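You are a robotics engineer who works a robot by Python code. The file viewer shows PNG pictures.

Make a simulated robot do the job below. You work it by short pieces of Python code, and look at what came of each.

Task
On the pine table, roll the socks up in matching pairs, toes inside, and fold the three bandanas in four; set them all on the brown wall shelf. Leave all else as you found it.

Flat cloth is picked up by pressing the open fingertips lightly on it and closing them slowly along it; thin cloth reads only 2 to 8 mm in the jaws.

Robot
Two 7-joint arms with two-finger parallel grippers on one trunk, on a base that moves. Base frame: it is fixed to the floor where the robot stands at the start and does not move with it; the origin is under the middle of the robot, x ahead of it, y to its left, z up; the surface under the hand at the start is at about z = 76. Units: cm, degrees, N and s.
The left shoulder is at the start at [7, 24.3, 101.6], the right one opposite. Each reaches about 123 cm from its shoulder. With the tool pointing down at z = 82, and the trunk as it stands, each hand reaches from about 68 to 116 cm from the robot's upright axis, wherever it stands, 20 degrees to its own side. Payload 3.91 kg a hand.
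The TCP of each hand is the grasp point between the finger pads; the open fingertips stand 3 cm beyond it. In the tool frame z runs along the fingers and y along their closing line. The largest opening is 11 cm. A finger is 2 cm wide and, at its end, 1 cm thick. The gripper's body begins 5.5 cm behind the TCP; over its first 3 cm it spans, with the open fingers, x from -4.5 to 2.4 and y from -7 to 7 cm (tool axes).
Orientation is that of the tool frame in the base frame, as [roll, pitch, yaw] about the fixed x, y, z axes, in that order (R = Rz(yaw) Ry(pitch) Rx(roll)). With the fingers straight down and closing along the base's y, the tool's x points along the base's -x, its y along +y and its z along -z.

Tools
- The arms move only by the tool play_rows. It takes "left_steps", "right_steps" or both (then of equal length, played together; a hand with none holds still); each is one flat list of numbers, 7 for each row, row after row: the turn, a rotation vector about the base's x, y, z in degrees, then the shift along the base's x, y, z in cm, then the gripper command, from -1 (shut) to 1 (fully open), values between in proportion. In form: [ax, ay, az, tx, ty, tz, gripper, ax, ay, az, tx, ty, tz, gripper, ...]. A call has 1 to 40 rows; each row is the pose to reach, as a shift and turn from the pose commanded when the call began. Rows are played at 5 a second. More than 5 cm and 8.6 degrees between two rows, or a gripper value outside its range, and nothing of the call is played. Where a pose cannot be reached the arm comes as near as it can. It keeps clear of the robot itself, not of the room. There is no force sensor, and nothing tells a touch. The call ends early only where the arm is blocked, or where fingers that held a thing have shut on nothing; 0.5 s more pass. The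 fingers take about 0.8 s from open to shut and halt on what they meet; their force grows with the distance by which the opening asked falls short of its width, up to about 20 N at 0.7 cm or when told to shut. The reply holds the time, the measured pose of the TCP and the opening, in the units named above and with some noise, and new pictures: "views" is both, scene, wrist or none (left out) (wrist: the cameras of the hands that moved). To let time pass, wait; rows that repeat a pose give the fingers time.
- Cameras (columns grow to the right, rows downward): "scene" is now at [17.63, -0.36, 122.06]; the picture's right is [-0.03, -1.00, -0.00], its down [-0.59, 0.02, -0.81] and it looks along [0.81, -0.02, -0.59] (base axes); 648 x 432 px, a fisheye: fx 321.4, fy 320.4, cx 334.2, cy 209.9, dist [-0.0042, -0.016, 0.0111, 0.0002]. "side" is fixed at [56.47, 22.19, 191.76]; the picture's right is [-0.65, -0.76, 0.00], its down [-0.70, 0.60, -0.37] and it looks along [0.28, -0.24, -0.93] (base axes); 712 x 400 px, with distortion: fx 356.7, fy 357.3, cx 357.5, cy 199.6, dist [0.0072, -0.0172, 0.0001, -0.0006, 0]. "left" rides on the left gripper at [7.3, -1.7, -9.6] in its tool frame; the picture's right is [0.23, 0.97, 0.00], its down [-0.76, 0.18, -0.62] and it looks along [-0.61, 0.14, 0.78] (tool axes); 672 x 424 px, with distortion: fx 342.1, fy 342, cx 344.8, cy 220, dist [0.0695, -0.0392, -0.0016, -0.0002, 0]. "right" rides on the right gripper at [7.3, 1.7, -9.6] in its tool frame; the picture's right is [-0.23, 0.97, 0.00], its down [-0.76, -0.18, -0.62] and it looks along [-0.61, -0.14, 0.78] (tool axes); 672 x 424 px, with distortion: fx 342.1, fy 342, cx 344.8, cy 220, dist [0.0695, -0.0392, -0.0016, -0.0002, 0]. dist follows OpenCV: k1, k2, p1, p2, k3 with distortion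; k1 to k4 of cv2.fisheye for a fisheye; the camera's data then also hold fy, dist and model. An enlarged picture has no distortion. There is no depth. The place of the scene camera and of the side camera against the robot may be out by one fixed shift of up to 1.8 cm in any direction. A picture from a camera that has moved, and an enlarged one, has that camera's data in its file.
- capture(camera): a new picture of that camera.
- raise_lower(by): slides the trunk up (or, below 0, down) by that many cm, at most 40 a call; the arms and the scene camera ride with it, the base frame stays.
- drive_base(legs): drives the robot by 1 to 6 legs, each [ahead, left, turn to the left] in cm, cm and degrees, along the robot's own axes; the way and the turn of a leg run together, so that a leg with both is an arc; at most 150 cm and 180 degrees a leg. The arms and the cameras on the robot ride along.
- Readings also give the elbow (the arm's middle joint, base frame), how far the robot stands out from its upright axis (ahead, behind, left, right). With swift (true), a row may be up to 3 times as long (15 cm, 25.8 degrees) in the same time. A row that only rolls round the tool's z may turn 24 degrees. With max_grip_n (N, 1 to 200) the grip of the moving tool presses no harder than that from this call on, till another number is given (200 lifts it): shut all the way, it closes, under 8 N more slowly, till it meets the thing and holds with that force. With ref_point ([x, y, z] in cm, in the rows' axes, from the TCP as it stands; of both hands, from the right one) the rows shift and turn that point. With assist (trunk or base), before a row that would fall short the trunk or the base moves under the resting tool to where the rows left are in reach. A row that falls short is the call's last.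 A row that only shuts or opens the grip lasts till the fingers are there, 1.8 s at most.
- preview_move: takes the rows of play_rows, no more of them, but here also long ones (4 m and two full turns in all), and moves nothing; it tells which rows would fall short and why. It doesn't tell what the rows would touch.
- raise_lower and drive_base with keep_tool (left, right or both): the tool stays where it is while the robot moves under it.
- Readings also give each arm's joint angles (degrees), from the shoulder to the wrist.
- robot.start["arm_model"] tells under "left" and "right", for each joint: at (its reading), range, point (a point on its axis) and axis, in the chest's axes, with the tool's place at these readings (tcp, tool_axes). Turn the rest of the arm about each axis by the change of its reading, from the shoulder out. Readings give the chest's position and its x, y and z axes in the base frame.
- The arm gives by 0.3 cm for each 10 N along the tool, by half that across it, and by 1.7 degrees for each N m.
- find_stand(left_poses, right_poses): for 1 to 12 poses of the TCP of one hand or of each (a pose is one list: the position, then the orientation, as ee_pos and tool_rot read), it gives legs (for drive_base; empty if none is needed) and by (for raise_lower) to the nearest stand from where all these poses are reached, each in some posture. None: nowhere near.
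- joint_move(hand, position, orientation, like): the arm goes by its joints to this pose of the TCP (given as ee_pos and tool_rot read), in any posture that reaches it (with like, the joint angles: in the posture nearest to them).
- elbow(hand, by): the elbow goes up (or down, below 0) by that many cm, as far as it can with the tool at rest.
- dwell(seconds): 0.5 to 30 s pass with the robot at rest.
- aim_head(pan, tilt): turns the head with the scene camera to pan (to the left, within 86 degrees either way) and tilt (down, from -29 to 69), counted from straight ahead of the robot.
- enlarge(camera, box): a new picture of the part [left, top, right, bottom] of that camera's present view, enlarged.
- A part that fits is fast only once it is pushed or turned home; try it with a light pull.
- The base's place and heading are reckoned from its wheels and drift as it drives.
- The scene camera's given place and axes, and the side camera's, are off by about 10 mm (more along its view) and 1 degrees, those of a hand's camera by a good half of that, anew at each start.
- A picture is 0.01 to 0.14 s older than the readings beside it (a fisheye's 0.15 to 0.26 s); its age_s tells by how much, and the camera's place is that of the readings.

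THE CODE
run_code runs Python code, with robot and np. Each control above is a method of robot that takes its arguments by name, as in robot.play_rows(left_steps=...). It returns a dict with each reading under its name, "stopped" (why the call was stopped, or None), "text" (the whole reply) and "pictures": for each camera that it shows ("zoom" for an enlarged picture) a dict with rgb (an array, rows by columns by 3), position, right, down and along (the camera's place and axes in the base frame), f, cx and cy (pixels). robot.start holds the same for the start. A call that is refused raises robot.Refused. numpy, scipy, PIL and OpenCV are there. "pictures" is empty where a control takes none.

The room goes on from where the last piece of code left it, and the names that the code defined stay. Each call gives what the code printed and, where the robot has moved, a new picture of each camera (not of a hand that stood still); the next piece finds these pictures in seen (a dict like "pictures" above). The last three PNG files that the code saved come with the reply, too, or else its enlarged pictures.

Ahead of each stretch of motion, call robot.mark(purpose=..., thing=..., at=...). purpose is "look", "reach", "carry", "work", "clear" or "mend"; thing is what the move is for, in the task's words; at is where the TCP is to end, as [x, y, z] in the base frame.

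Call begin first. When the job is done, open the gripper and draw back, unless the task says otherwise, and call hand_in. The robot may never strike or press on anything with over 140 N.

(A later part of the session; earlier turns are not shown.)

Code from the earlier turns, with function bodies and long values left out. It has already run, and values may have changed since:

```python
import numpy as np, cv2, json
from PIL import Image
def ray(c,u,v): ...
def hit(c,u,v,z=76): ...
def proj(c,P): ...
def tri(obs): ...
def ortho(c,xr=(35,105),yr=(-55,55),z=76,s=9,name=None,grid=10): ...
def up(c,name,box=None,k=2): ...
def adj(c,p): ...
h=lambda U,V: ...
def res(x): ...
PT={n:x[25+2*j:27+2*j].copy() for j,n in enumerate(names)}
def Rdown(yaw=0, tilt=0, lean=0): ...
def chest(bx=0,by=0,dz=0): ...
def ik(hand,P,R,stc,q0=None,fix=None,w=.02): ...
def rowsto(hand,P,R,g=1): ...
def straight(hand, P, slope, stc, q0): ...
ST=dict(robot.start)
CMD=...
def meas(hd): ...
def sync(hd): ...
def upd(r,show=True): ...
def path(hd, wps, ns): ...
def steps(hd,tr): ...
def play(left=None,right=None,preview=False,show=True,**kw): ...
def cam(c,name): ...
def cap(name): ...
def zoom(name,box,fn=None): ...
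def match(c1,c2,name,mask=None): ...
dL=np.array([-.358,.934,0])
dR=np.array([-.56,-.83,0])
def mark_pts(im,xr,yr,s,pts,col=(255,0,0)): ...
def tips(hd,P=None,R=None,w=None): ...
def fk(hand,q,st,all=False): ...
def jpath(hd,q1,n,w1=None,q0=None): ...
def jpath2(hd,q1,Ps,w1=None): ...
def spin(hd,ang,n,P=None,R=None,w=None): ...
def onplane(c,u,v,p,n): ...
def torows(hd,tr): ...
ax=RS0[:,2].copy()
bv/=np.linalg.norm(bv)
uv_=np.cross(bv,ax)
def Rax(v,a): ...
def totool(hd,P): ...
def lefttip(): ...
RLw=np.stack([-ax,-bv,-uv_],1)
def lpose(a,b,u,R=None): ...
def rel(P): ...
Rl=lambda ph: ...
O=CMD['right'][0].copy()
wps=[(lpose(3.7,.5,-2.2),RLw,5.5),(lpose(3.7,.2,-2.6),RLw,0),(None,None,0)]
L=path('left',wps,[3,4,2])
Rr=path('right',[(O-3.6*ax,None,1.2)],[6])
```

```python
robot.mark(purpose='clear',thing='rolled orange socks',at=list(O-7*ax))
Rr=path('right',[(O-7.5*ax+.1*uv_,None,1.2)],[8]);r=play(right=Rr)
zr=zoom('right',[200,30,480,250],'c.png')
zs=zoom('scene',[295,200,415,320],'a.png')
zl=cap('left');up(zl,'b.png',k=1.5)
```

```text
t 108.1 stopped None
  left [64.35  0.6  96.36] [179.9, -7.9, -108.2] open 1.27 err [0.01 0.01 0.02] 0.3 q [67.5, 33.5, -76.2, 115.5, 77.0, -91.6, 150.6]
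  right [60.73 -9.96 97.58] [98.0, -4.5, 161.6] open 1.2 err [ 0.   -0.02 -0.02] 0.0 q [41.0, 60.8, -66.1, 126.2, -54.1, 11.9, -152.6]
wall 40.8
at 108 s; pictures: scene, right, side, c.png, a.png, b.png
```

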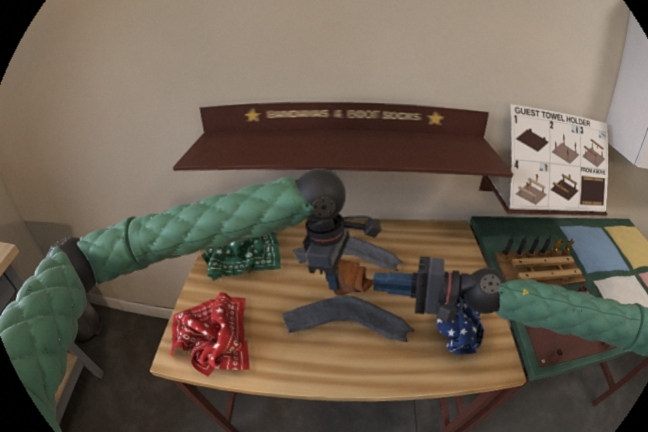

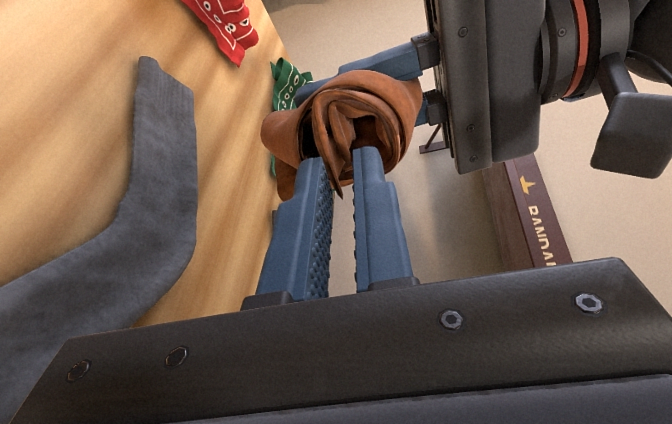

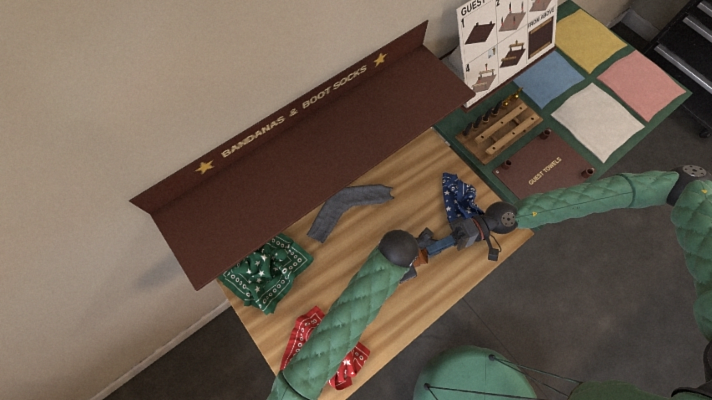

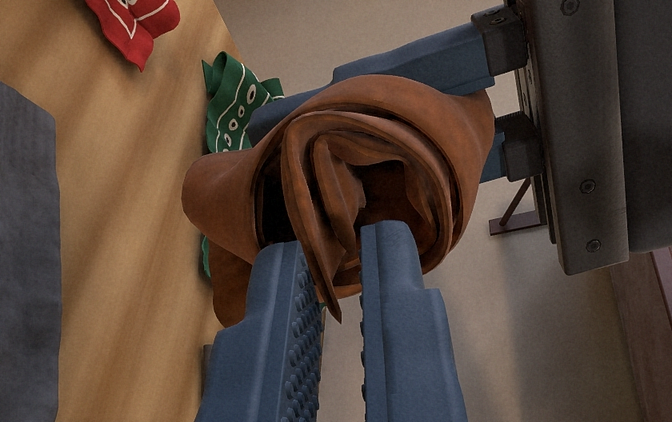

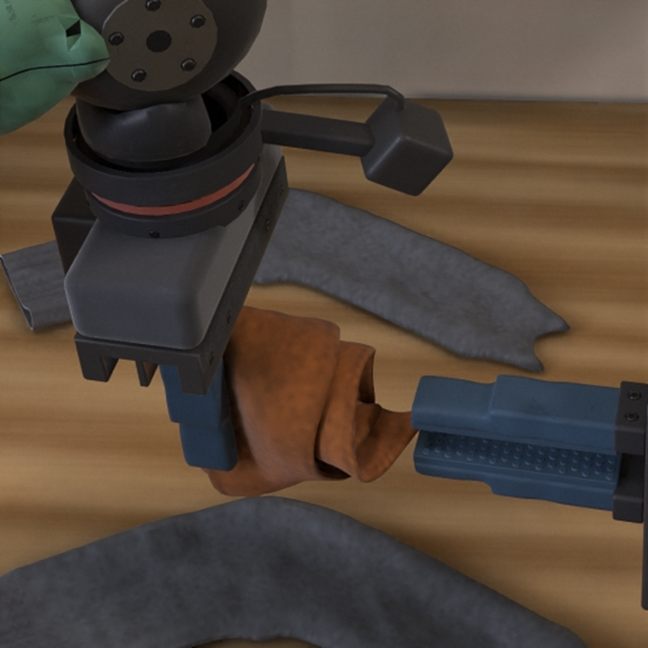

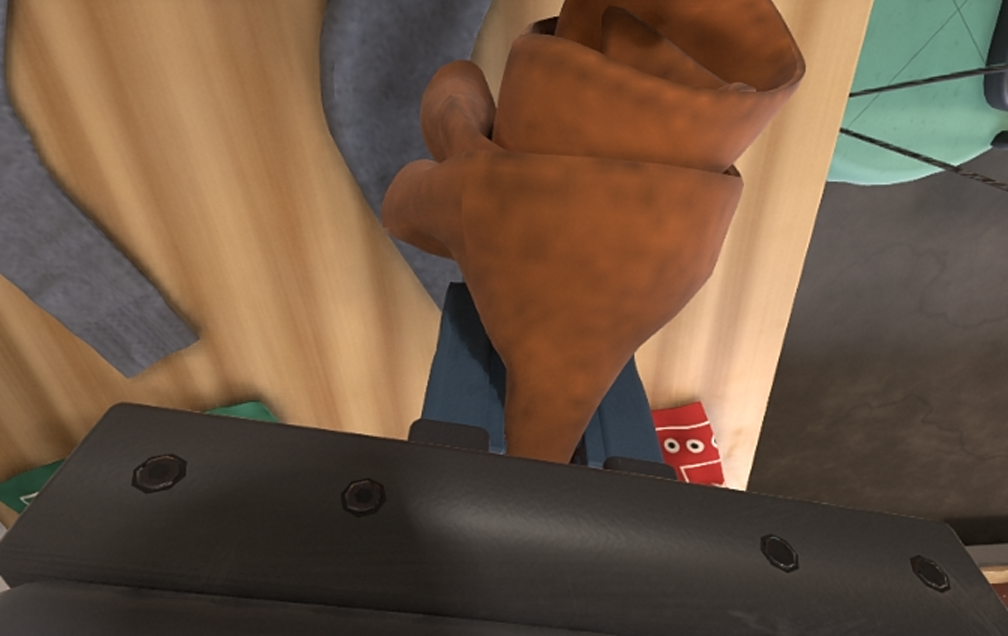

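```python
P,e=tri([(zs,415,415),(zr,340,323)]);print(rel(P),e)
P,e=tri([(zs,368,480),(zr,287,130)]);print(rel(P),e)
robot.mark(purpose='work',thing='toe of the orange socks',at=list(O-3.1*ax))
Rr=path('right',[(O-5.6*ax+.3*bv-.1*uv_,None,1.2),(None,None,0)],[4,2]);r=play(right=Rr,max_grip_n=8)
Rr=path('right',[(O-3.0*ax-.1*bv,None,0)],[6]);r=play(right=Rr)
zr=zoom('right',[200,30,480,250],'c.png')
zs=zoom('scene',[295,200,415,320],'a.png')
```

```text
[-4.5  1.4 -0.6] [0.36, 0.36]
[-3.4 -2.6 -0.3] [0.12, 0.12]
t 111.0 stopped None
  left [64.35  0.6  96.36] [179.9, -7.9, -108.2] open 1.26 err [0.01 0.01 0.02] 0.3 q [67.5, 33.5, -76.2, 115.5, 77.0, -91.7, 150.6]
  right [61.67 -8.29 97.13] [98.2, -4.7, 161.6] open 0.17 err [ 0.08 -0.02 -0.01] 0.3 q [44.2, 58.9, -69.6, 125.0, -56.5, 10.5, -149.8]
wall 43.1
t 112.6 stopped None
  left [64.37  0.63 96.36] [179.9, -7.9, -108.2] open 1.26 err [0.03 0.04 0.02] 0.3 q [67.5, 33.5, -76.2, 115.5, 77.0, -91.7, 150.6]
  right [62.08 -5.78 96.91] [98.2, -4.7, 161.6] open 0.17 err [ 0.08 -0.09  0.03] 0.3 q [49.2, 56.8, -75.4, 124.4, -59.9, 7.3, -145.8]
wall 28.5
at 113 s; pictures: scene, right, side, c.png, a.png
```

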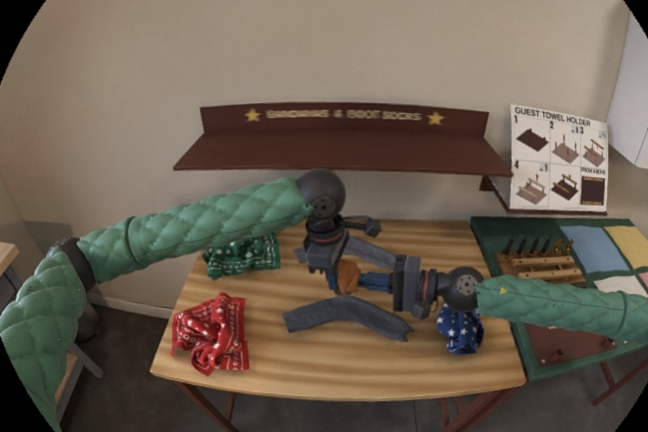

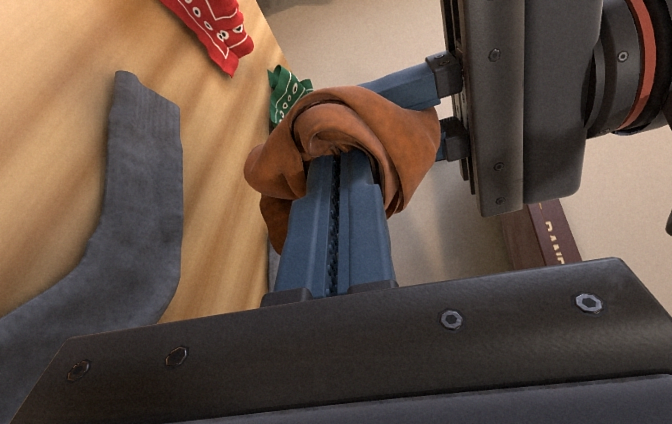

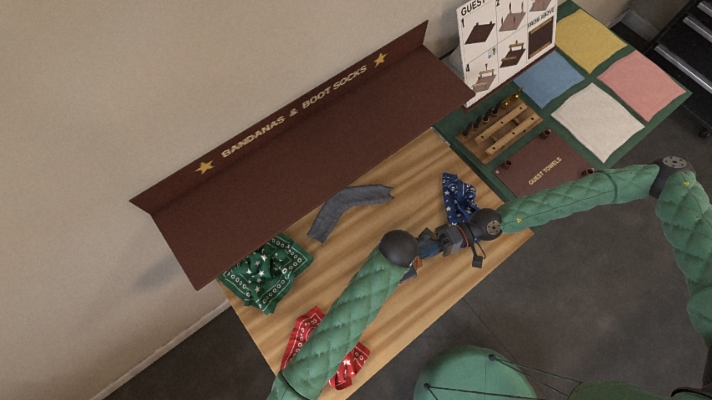

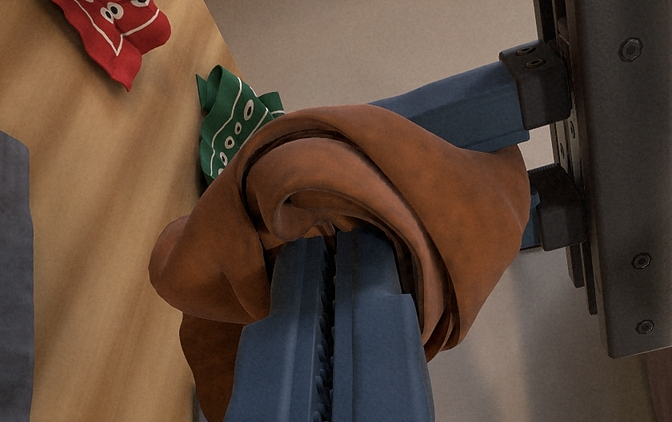

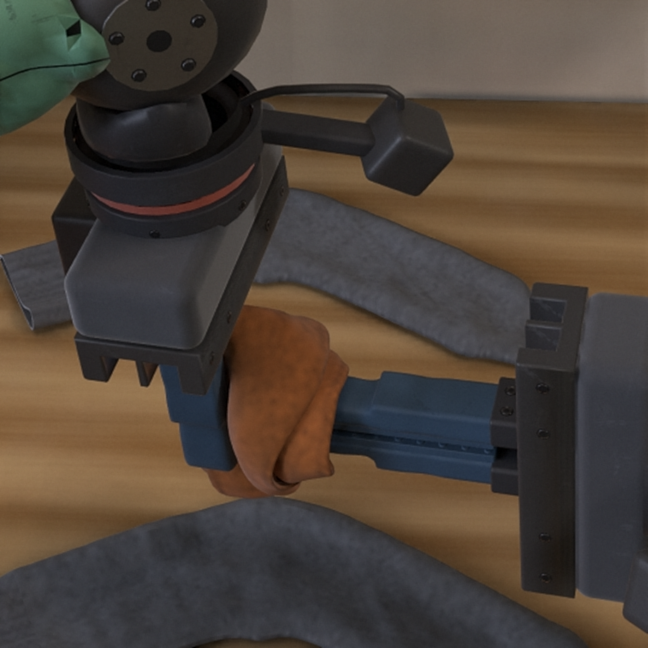

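```python
robot.mark(purpose='clear',thing='rolled orange socks',at=list(O-10*ax))
Rr=path('right',[(None,None,1.2),(O-10*ax+.3*uv_,None,1.2)],[2,8]);r=play(right=Rr,max_grip_n=15)
zr=zoom('right',[200,30,480,250],'c.png')
zs=zoom('scene',[295,200,415,320],'a.png')
```

```text
t 115.9 stopped None
  left [64.35  0.59 96.34] [179.9, -7.9, -108.2] open 1.26 err [ 0.01  0.   -0.  ] 0.3 q [67.5, 33.5, -76.2, 115.4, 77.0, -91.6, 150.5]
  right [ 60.01 -12.32  98.17] [98.0, -4.4, 161.7] open 1.14 err [ 0.03 -0.05  0.02] 0.1 q [37.0, 63.0, -61.3, 127.1, -51.0, 14.3, -155.8]
wall 51.5
at 116 s; pictures: scene, right, side, c.png, a.png
```

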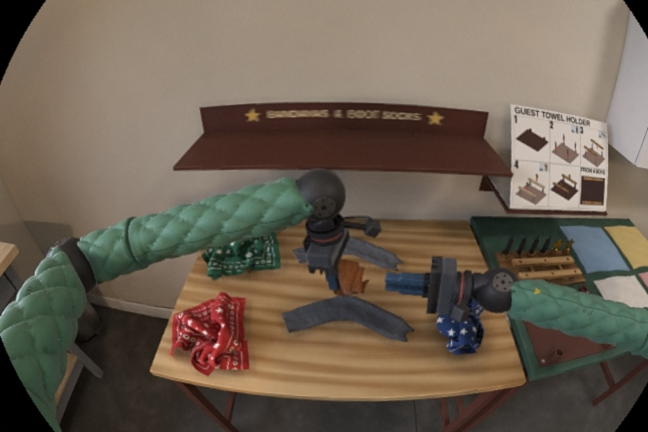

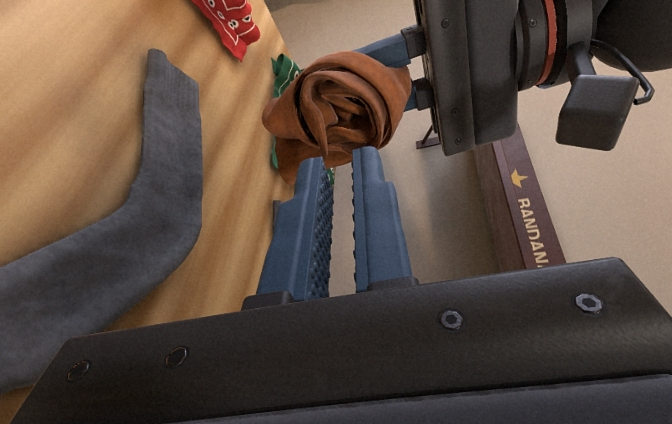

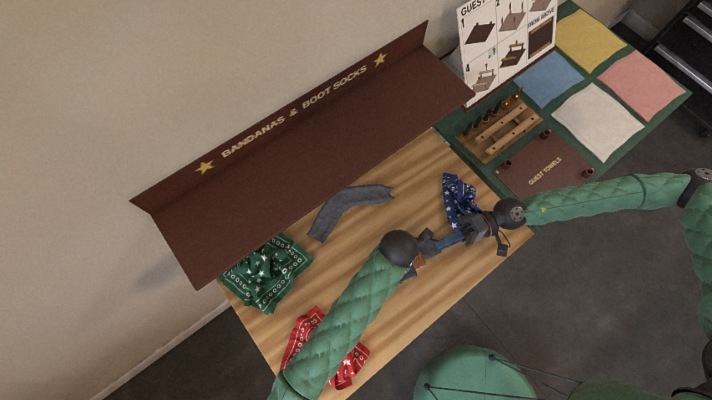

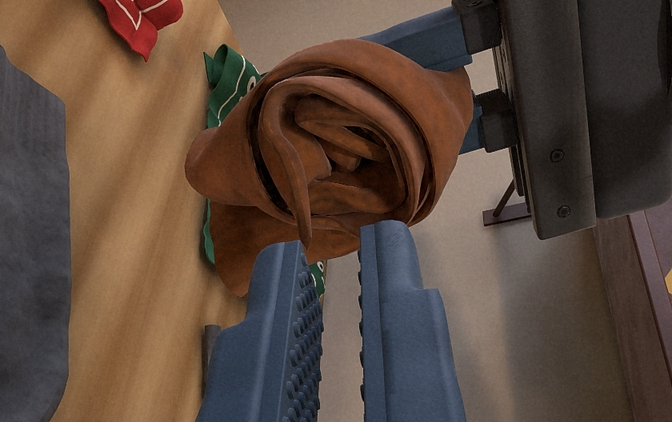

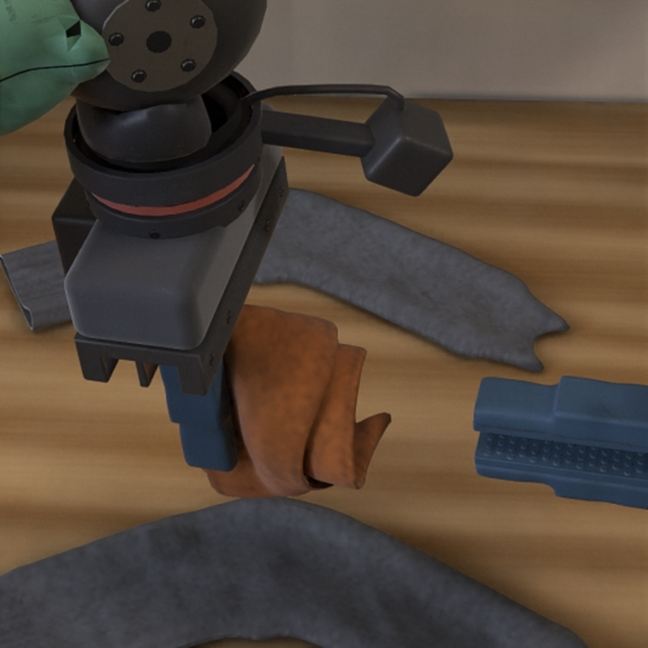

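```python
q1=zoom('scene',[160,95,250,185],'a.png');q2=zoom('scene',[435,100,525,190],'b.png')
q3=zoom('side',[110,170,290,300],'c.png');q4=zoom('side',[360,10,520,110])
print(proj(q4,[[84.3,-45.8,109],[106.6,-47.2,109]]))
```

```text
[[493.2736567  332.26727188]
 [287.03020996 139.15028362]]
at 116 s; pictures: a.png, b.png, c.png
```

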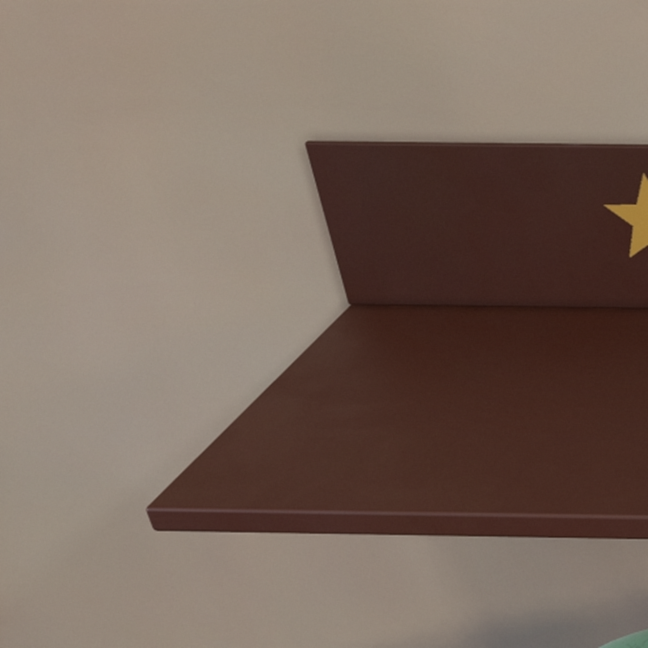

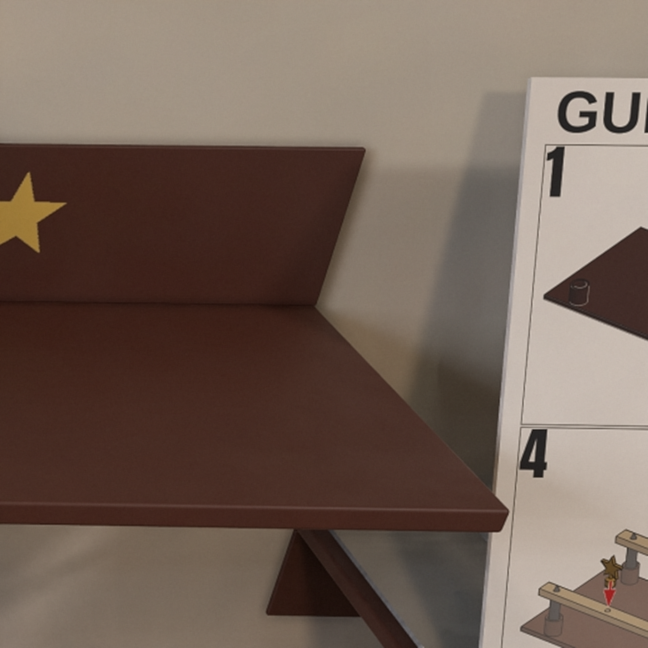

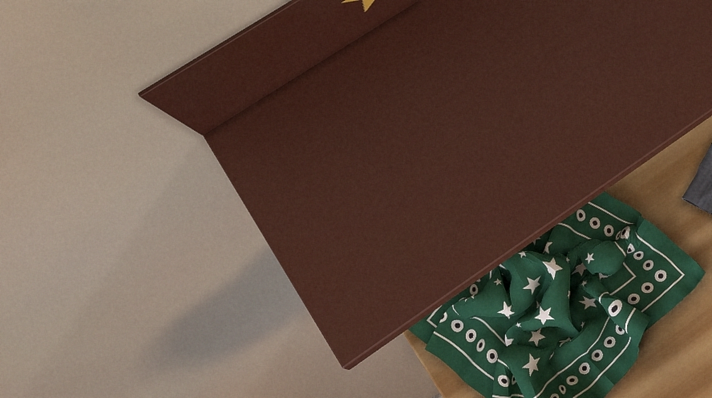

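```python
print('FL',tri([(q1,146,508),(q3,343,366)]))
print('BL',tri([(q1,350,304),(q3,203,135)]))
print('TL',tri([(q1,305,142),(q3,137,94)]))
print('FR',tri([(q2,509,511),(q4,493,330)]),'BR',tri([(q2,317,304),(q4,287,139)]))
Image.fromarray(q4['rgb']).save('a.png')
# table check with the scene camera at its new height
sc=cap('scene');print(hit(sc,525.5,383,76).round(1),PT['tNR'])
```

```text
FL (array([ 88.69291841,  42.28802548, 108.74150442]), [0.07, 0.07])
BL (array([111.61322043,  41.31404168, 108.77006308]), [0.04, 0.04])
TL (array([111.92851495,  41.45511172, 117.23751952]), [0.01, 0.01])
FR (array([ 84.57139585, -46.02567666, 108.66152232]), [0.15, 0.15]) BR (array([106.47260564, -46.79461373, 109.19065156]), [0.2, 0.2])
[ 43.1 -45.2  76. ] [ 43.45535073 -45.51379966]
at 116 s; pictures: a.png
```

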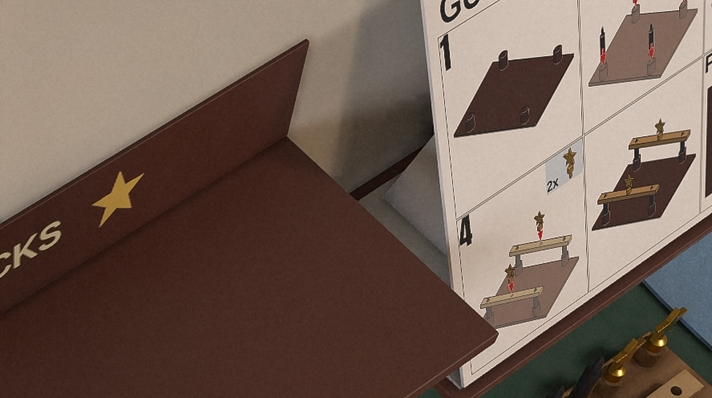

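```python
ZS=108.8
def tp(tip,R): return np.array(tip,float)-3*R[:,2]
Rf=Rdown(-2.7,0,38)
wps=[([68,14,113],Rdown(50),0),([87,33,123],Rdown(15,0,15),0),(tp([103.5,40,ZS+6.5],Rf),Rdown(-2.7,0,32),0),(tp([104.6,39.5,ZS+3.6],Rf),Rf,0)]
L=path('left',wps,[8,8,7,4]);play(L,preview=True)
print(ik('left',wps[-1][0],Rf,ST,ST['left_joint angles']))
robot.mark(purpose='carry',thing='rolled orange socks',at=list(tp([104.6,36.5,ZS+1.7],Rf)))
r=play(L)
zs=zoom('scene',[165,70,285,190],'a.png')
zoom('side',[130,170,290,300],'b.png');
```

```text
{'left': [4.2, 4.7]} every row is in reach
(array([  97.31874417,   26.70914694, -101.15440046,   54.21929811,
         64.62894187, -102.02459145,   21.03315829]), np.float64(0.00625789213668301))
t 121.8 stopped None
  left [104.53  37.59 114.8 ] [142.0, 0.1, 177.3] open 1.14 err [ 0.02 -0.07  0.04] 0.1 q [101.2, 26.0, -109.8, 54.8, 71.7, -98.7, 22.8]
  right [ 60.05 -12.26  98.15] [98.0, -4.4, 161.7] open 1.14 err [0.07 0.01 0.  ] 0.1 q [36.9, 63.1, -61.2, 127.2, -51.1, 14.2, -155.8]
wall 102.1
at 122 s; pictures: scene, left, side, a.png, b.png
```

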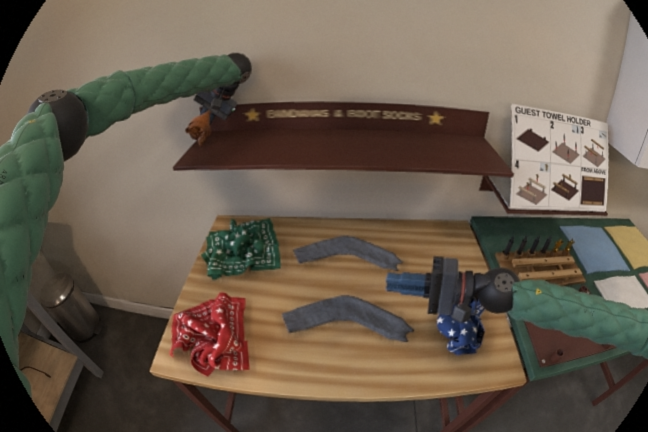

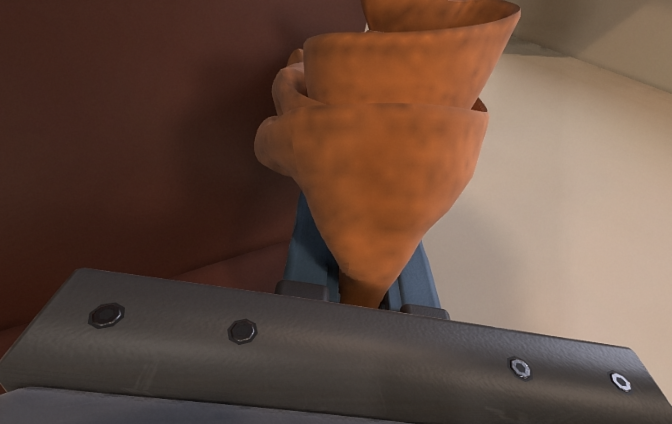

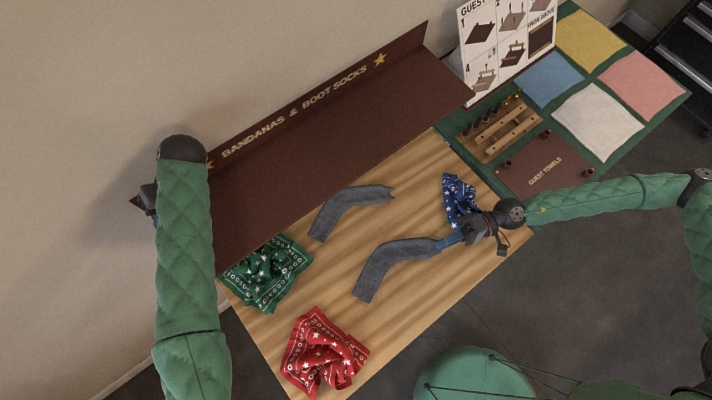

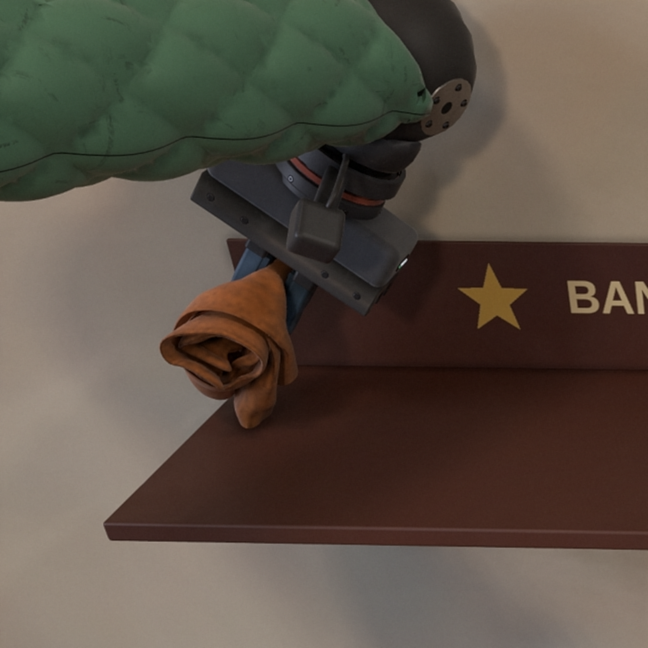

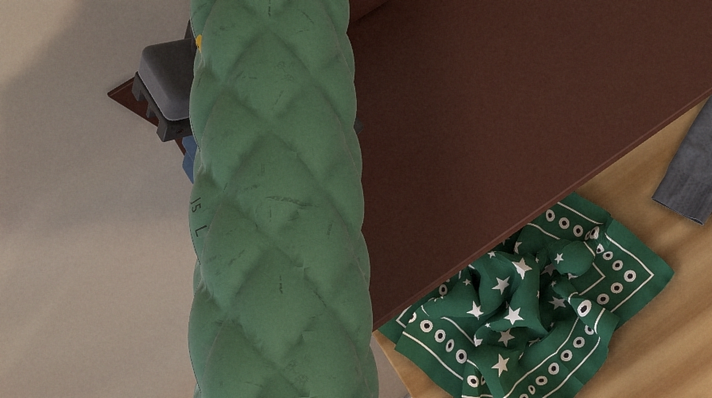

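```python
Rf=Rdown(-2.7,0,48)
wps=[(tp([104.6,38.2,ZS+2.7],Rdown(-2.7,0,42)),Rdown(-2.7,0,42),0),(tp([104.5,35.8,ZS+1.75],Rf),Rf,0)]
L=path('left',wps,[3,5]);r=play(L)
zs=zoom('scene',[175,90,265,180],'a.png')
```

```text
t 126.7 stopped None
  left [104.42  33.56 112.57] [132.1, -0.2, 177.5] open 1.14 err [ 0.03 -0.01  0.01] 0.3 q [100.5, 21.5, -114.3, 54.9, 67.4, -101.7, 26.7]
  right [ 60.04 -12.27  98.15] [98.0, -4.4, 161.7] open 1.14 err [0.06 0.   0.  ] 0.1 q [37.1, 63.1, -61.4, 127.3, -51.2, 14.1, -155.6]
wall 75.5
at 127 s; pictures: scene, left, side, a.png
```

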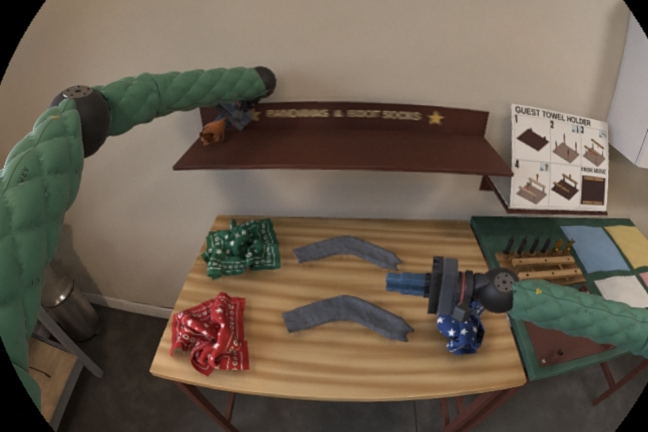

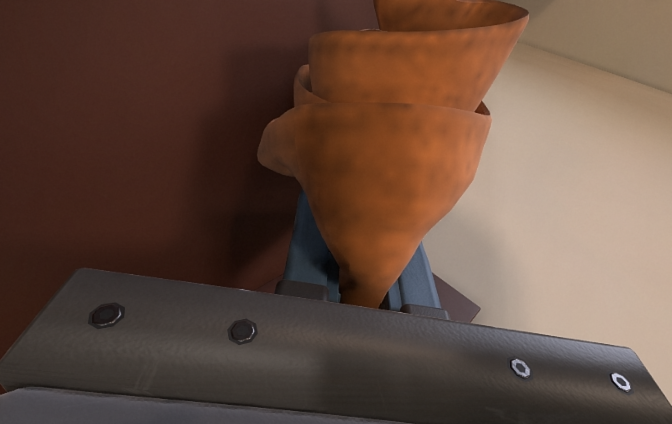

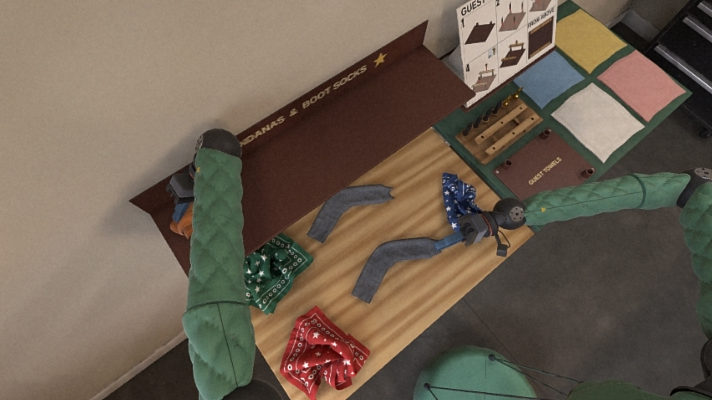

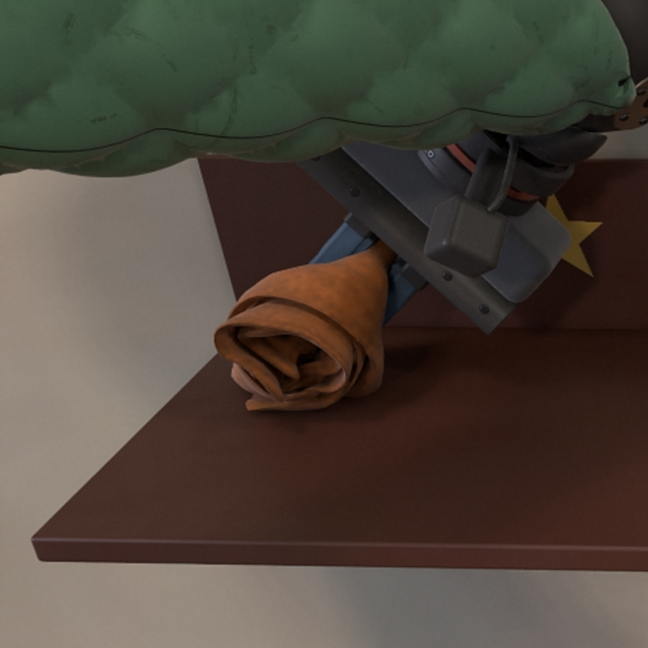

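```python
P0=CMD['left'][0].copy();yt=Rf[:,1];zt=Rf[:,2]
f=lambda d,w:P0+np.array(d)+(w-1.14)/2*yt
wps=[(f([0,-.3,-.2],4),Rf,4),(f([.3,-3.5,-.1],8),Rf,8),(f([.3,-3.5,-.1],8)-7*zt,Rdown(-2.7,0,40),8),([97,24,124],Rdown(0,0,20),7)]
robot.mark(purpose='clear',thing='rolled orange socks',at=[97,24,124])
L=path('left',wps,[3,4,4,4]);play(L,preview=True);r=play(L)
zs=zoom('scene',[175,100,265,190],'a.png')
zoom('side',[140,180,240,270],'b.png');
```

```text
{'left': [3.0, 5.0]} every row is in reach
t 130.7 stopped None
  left [ 97.09  23.96 124.02] [159.9, -0.2, 180.0] open 6.97 err [ 0.09 -0.04  0.02] 0.2 q [104.7, 27.9, -98.0, 67.6, 86.2, -106.1, 36.5]
  right [ 60.06 -12.25  98.15] [98.0, -4.4, 161.7] open 1.14 err [0.08 0.02 0.  ] 0.1 q [36.9, 63.0, -61.2, 127.1, -51.1, 14.3, -155.8]
wall 29.0
at 131 s; pictures: scene, left, side, a.png, b.png
```

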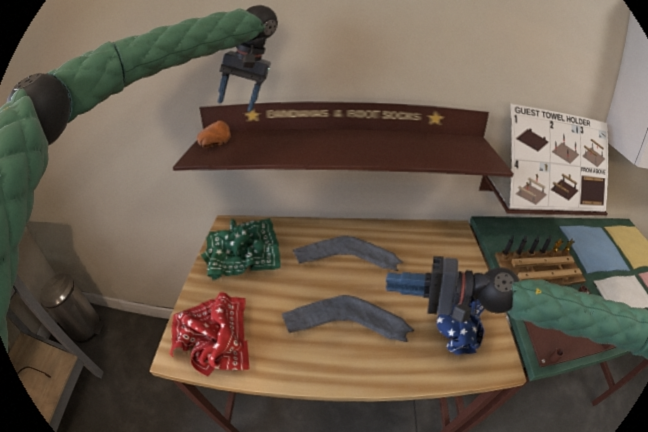

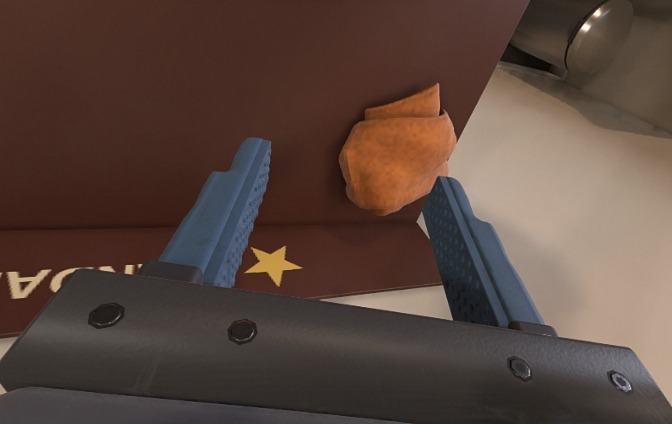

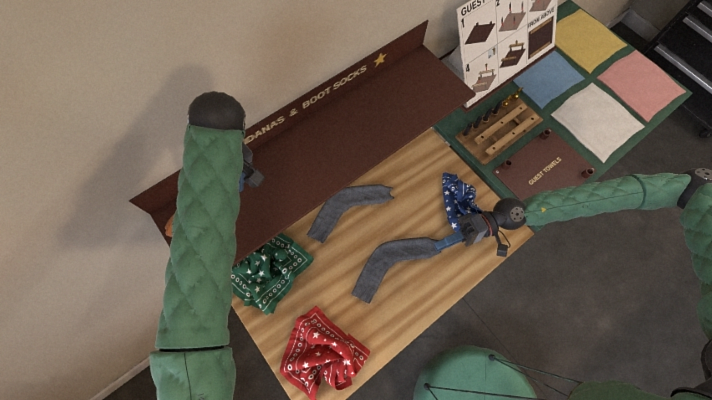

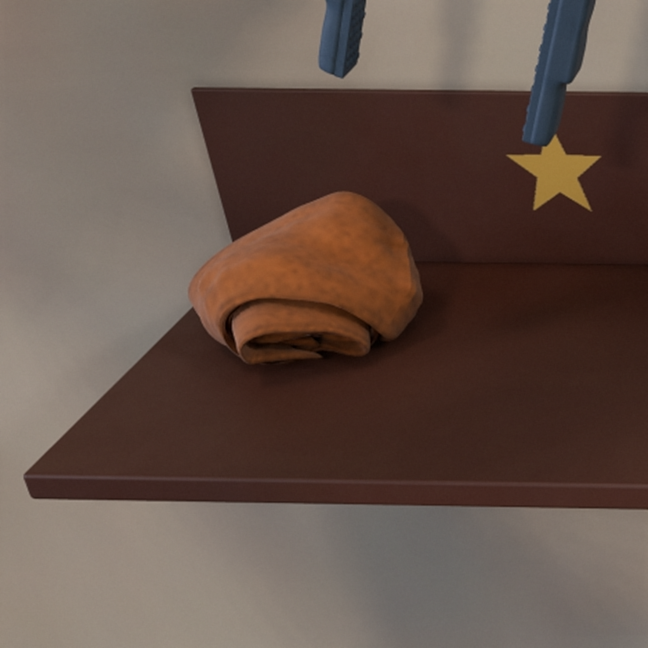

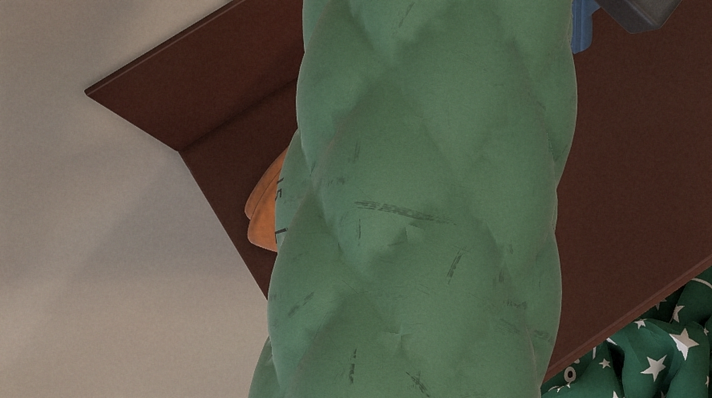

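```python
zc=zoom('side',[290,160,480,330]);im=ortho(zc,xr=(56,102),yr=(-28,22),z=76.5,s=18,grid=5)
gl=np.array([91.2,8.7]);gr=np.array([87.3,-15.6])
RgL=Rdown(21,22);RgR=Rdown(-34,22)
mark_pts(im,(56,102),(-28,22),18,tips('left',tp([*gl,76.3],RgL),RgL,3.2)+tips('right',tp([*gr,76.3],RgR),RgR,3.0))
Image.fromarray(im).save('a.png')
qr,e=ik('right',tp([*gr,80.5],RgR),RgR,ST,[66,35,-88,95,-107,75,-84]);print(qr.round(0),e)
Ps=[t[0] for t in path('right',[([72,-18,96],None,None),(tp([*gr,80.5],RgR),None,None)],[12,12])]
Rr,Q=jpath2('right',qr,Ps,3.0);print(Q[::4].round(0))
L=path('left',[([79,17,119],Rdown(8,8,6),5),([77,11,98],Rdown(18,20),3.5),(tp([*gl,80.5],RgL),RgL,3.2)],[7,8,9])
play(L,Rr,preview=True)
def shelf_clear(tr):
    m=1e9
    for P,R,w in tr:
        pts=[(P-19.1*R[:,2],5.5),(P+R@np.array([7.3,0,-9.6]),4.5)]+[(P+R@np.array([a,b,c]),.3) for a in(-4.5,2.4) for b in(-7,7) for c in(-5.5,-11)]+[(P+R@np.array([0,b*(w/2+.5),3]),1.2) for b in(-1,1)]
        for p,rad in pts:
            dx=max(86.75+.0465*p[1]-p[0],0);dz=max(107.2-p[2],p[2]-108.8,0);dy=max(p[1]-42.3,-46-p[1],0)
            m=min(m,np.sqrt(dx*dx+dz*dz+dy*dy)-rad)
    return round(m,1)
print(shelf_clear(L),shelf_clear(Rr))
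```

```text
[  74.   34.  -94.   92. -127.   80.  -81.] 0.00041298543271545856
[[  38.   63.  -62.  127.  -52.   15. -154.]
 [  46.   64.  -66.  123.  -62.   24. -145.]
 [  57.   62.  -72.  118.  -77.   36. -131.]
 [  68.   57.  -79.  114.  -93.   51. -115.]
 [  73.   48.  -86.  106. -109.   65.  -99.]
 [  74.   38.  -92.   96. -121.   75.  -87.]]
{'left': [3.7, 2.5], 'right': [2.1, 5.3]} every row is in reach
1.5 2.5
at 131 s; pictures: scene, side, a.png
```

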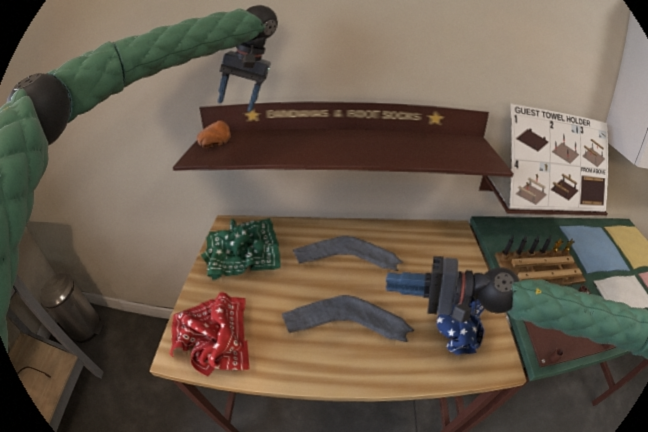

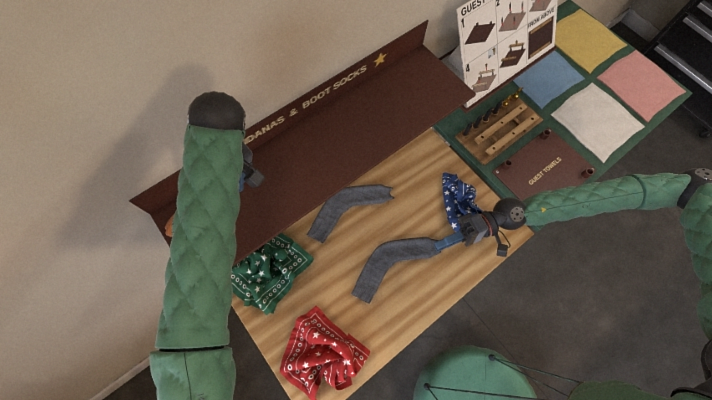

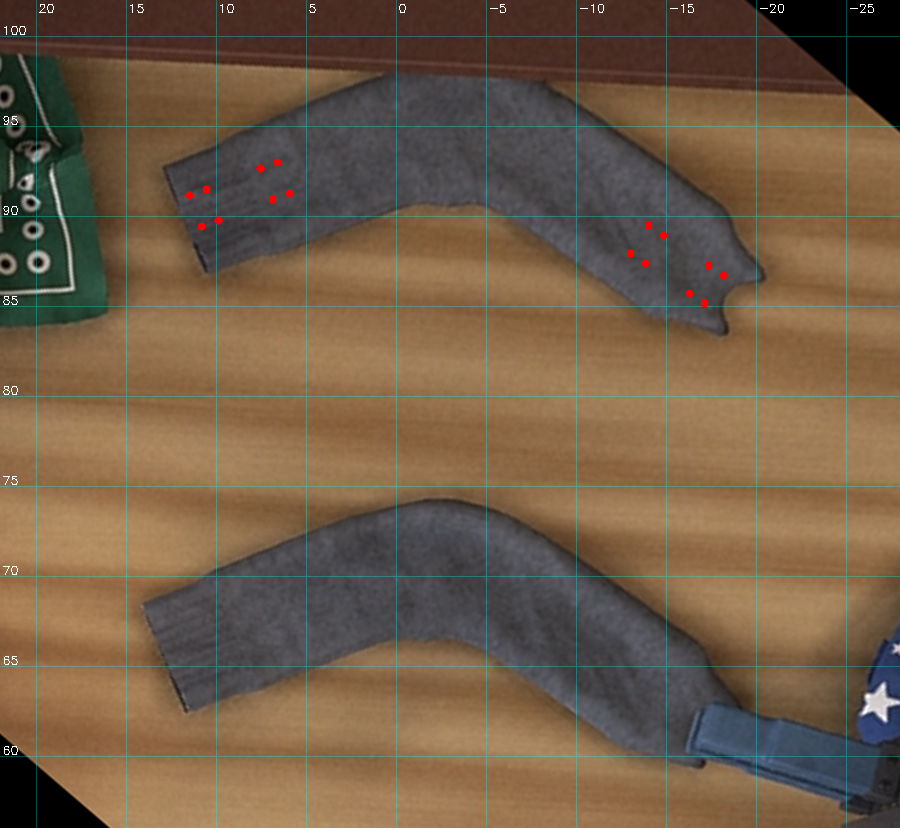

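```python
gl=np.array([91.7,8.8]);gr=np.array([87.7,-15.9])
Ps=[t[0] for t in path('right',[([72,-18,96],None,None),(tp([*gr,79.0],RgR),None,None)],[12,12])]
qr,e=ik('right',Ps[-1],RgR,ST,qr)
Rr,Q=jpath2('right',qr,Ps,3.0)
L=path('left',[([79,17,119],Rdown(8,8,6),5),([77,11,97],Rdown(18,20),3.5),(tp([*gl,79.0],RgL),RgL,3.2)],[7,8,9])
for z in(78.0,77.2,76.7,76.5):
    L.append((tp([*gl,z],RgL),RgL,3.2));Rr.append((tp([*gr,z],RgR),RgR,3.0))
print(shelf_clear(L),shelf_clear(Rr));play(L,Rr,preview=True)
robot.mark(purpose='reach',thing='grey sock',at=list(L[-1][0]))
r=play(L,Rr,max_grip_n=12)
```

```text
2.4 2.9
{'left': [3.7, 2.5], 'right': [2.3, 5.3]} every row is in reach
t 136.5 stopped None
  left [90.65  8.47 79.45] [-179.8, 21.7, -159.1] open 3.19 err [-0.    0.07  0.17] 0.4 q [78.4, 25.8, -103.6, 82.5, 57.8, -67.8, 89.0]
  right [ 86.82 -15.21  79.42] [-179.9, 21.8, 146.2] open 2.83 err [0.05 0.06 0.14] 0.3 q [74.3, 32.7, -98.1, 89.2, -126.6, 75.7, -80.5]
wall 6.4
at 136 s; pictures: scene, right, left, side
```

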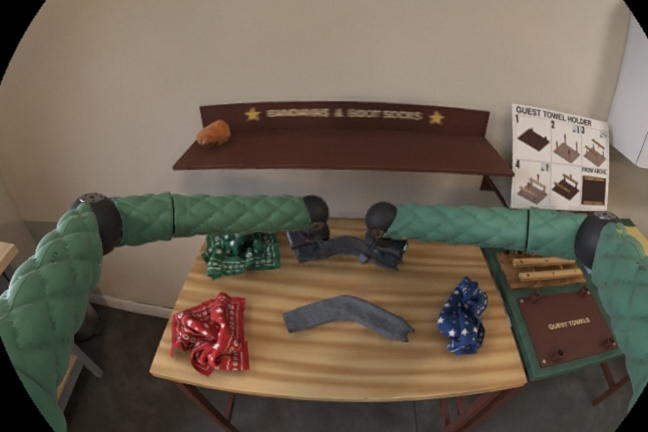

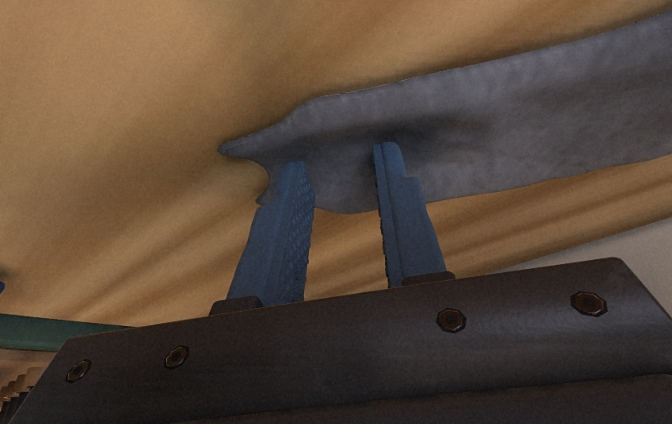

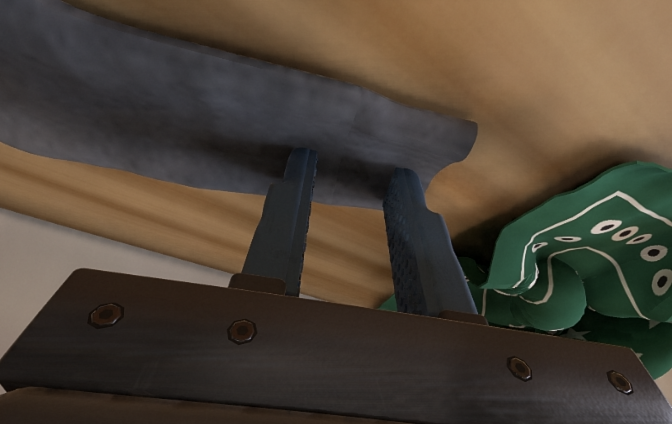

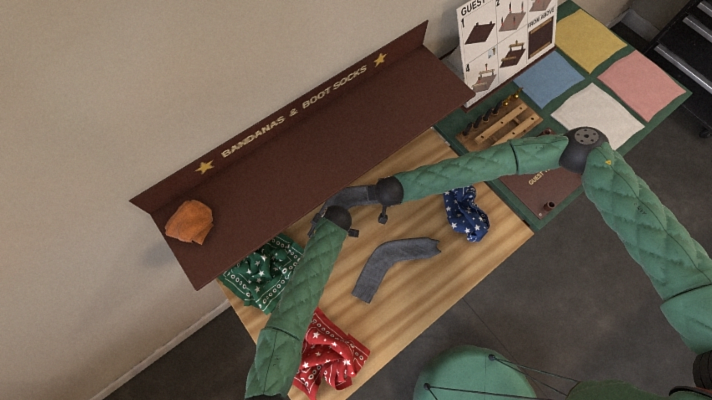

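```python
robot.mark(purpose='work',thing='grey sock',at=list(CMD['left'][0]-dL))
L=path('left',[(CMD['left'][0]-1.0*dL,None,0)],[6]);Rr=path('right',[(CMD['right'][0]-.9*dR,None,0)],[6])
r=play(L,Rr,max_grip_n=12)
```

```text
t 138.5 stopped None
  left [91.03  7.58 79.45] [179.8, 21.9, -159.1] open 0.39 err [0.02 0.12 0.17] 0.2 q [78.2, 24.7, -103.4, 81.4, 57.8, -68.3, 88.9]
  right [ 87.33 -14.41  79.4 ] [-179.9, 21.9, 146.1] open 0.33 err [0.06 0.11 0.12] 0.2 q [74.3, 31.7, -98.0, 88.1, -126.5, 75.8, -80.5]
wall 12.0
at 139 s; pictures: scene, right, left, side
```

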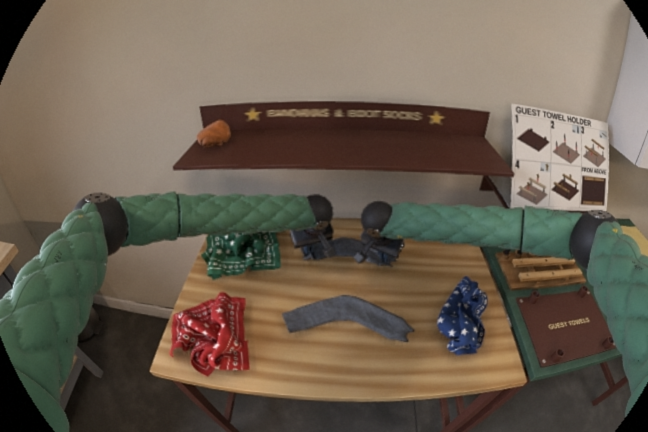

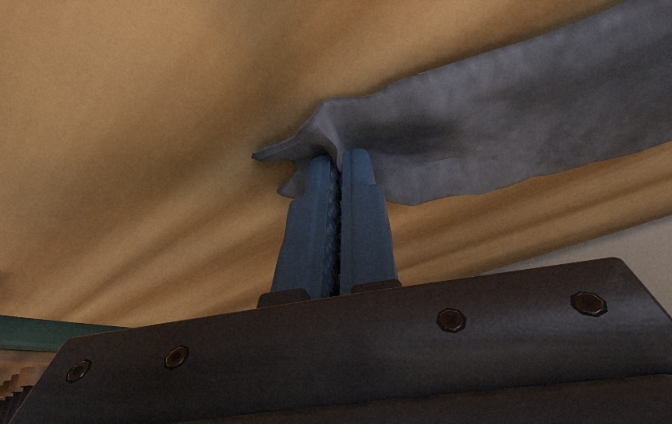

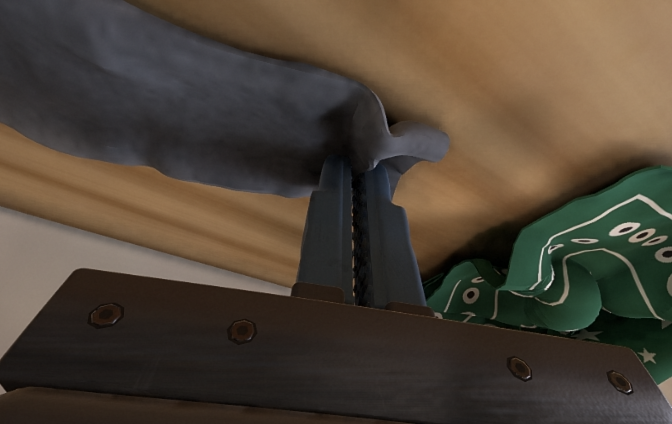

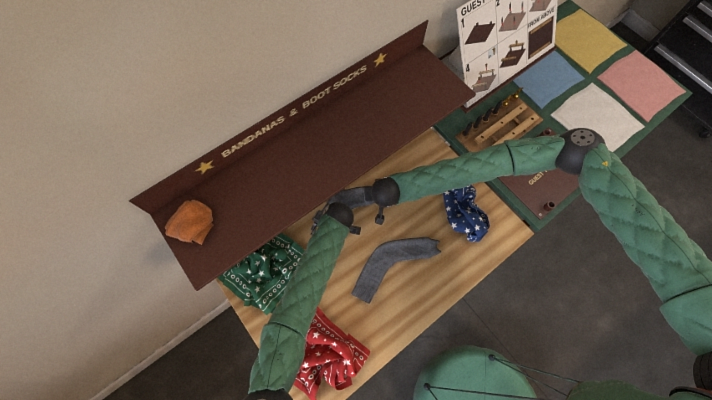

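```python
def shift(hd,ds,ns,ws=None):
    P=CMD[hd][0].copy();return path(hd,[(P+np.array(d,float),None,None if ws is None else ws[i]) for i,d in enumerate(ds)],ns)
ds=[[-3,.1,3],[-18,.8,5],[-24.9,1.1,.8]]
L=shift('left',ds,[3,7,6]);Rr=shift('right',ds,[3,7,6]);print(shelf_clear(L),shelf_clear(Rr));play(L,Rr,preview=True)
robot.mark(purpose='carry',thing='grey sock',at=list(L[-1][0]))
r=play(L,Rr)
zoom('side',[330,215,460,315],'a.png');
```

```text
3.7 5.0
{'left': [2.5, 0.0], 'right': [2.5, 0.0]} every row is in reach
t 142.7 stopped None
  left [66.07  8.64 80.08] [179.9, 21.8, -159.1] open 0.38 err [-0.04  0.08 -0.  ] 0.2 q [76.6, 35.6, -107.9, 116.0, 46.2, -79.7, 111.8]
  right [ 62.48 -13.47  80.06] [-179.9, 21.8, 146.1] open 0.33 err [ 0.11 -0.05 -0.02] 0.2 q [71.0, 41.0, -102.9, 120.5, -135.5, 87.3, -58.9]
wall 29.1
at 143 s; pictures: scene, right, left, side, a.png
```

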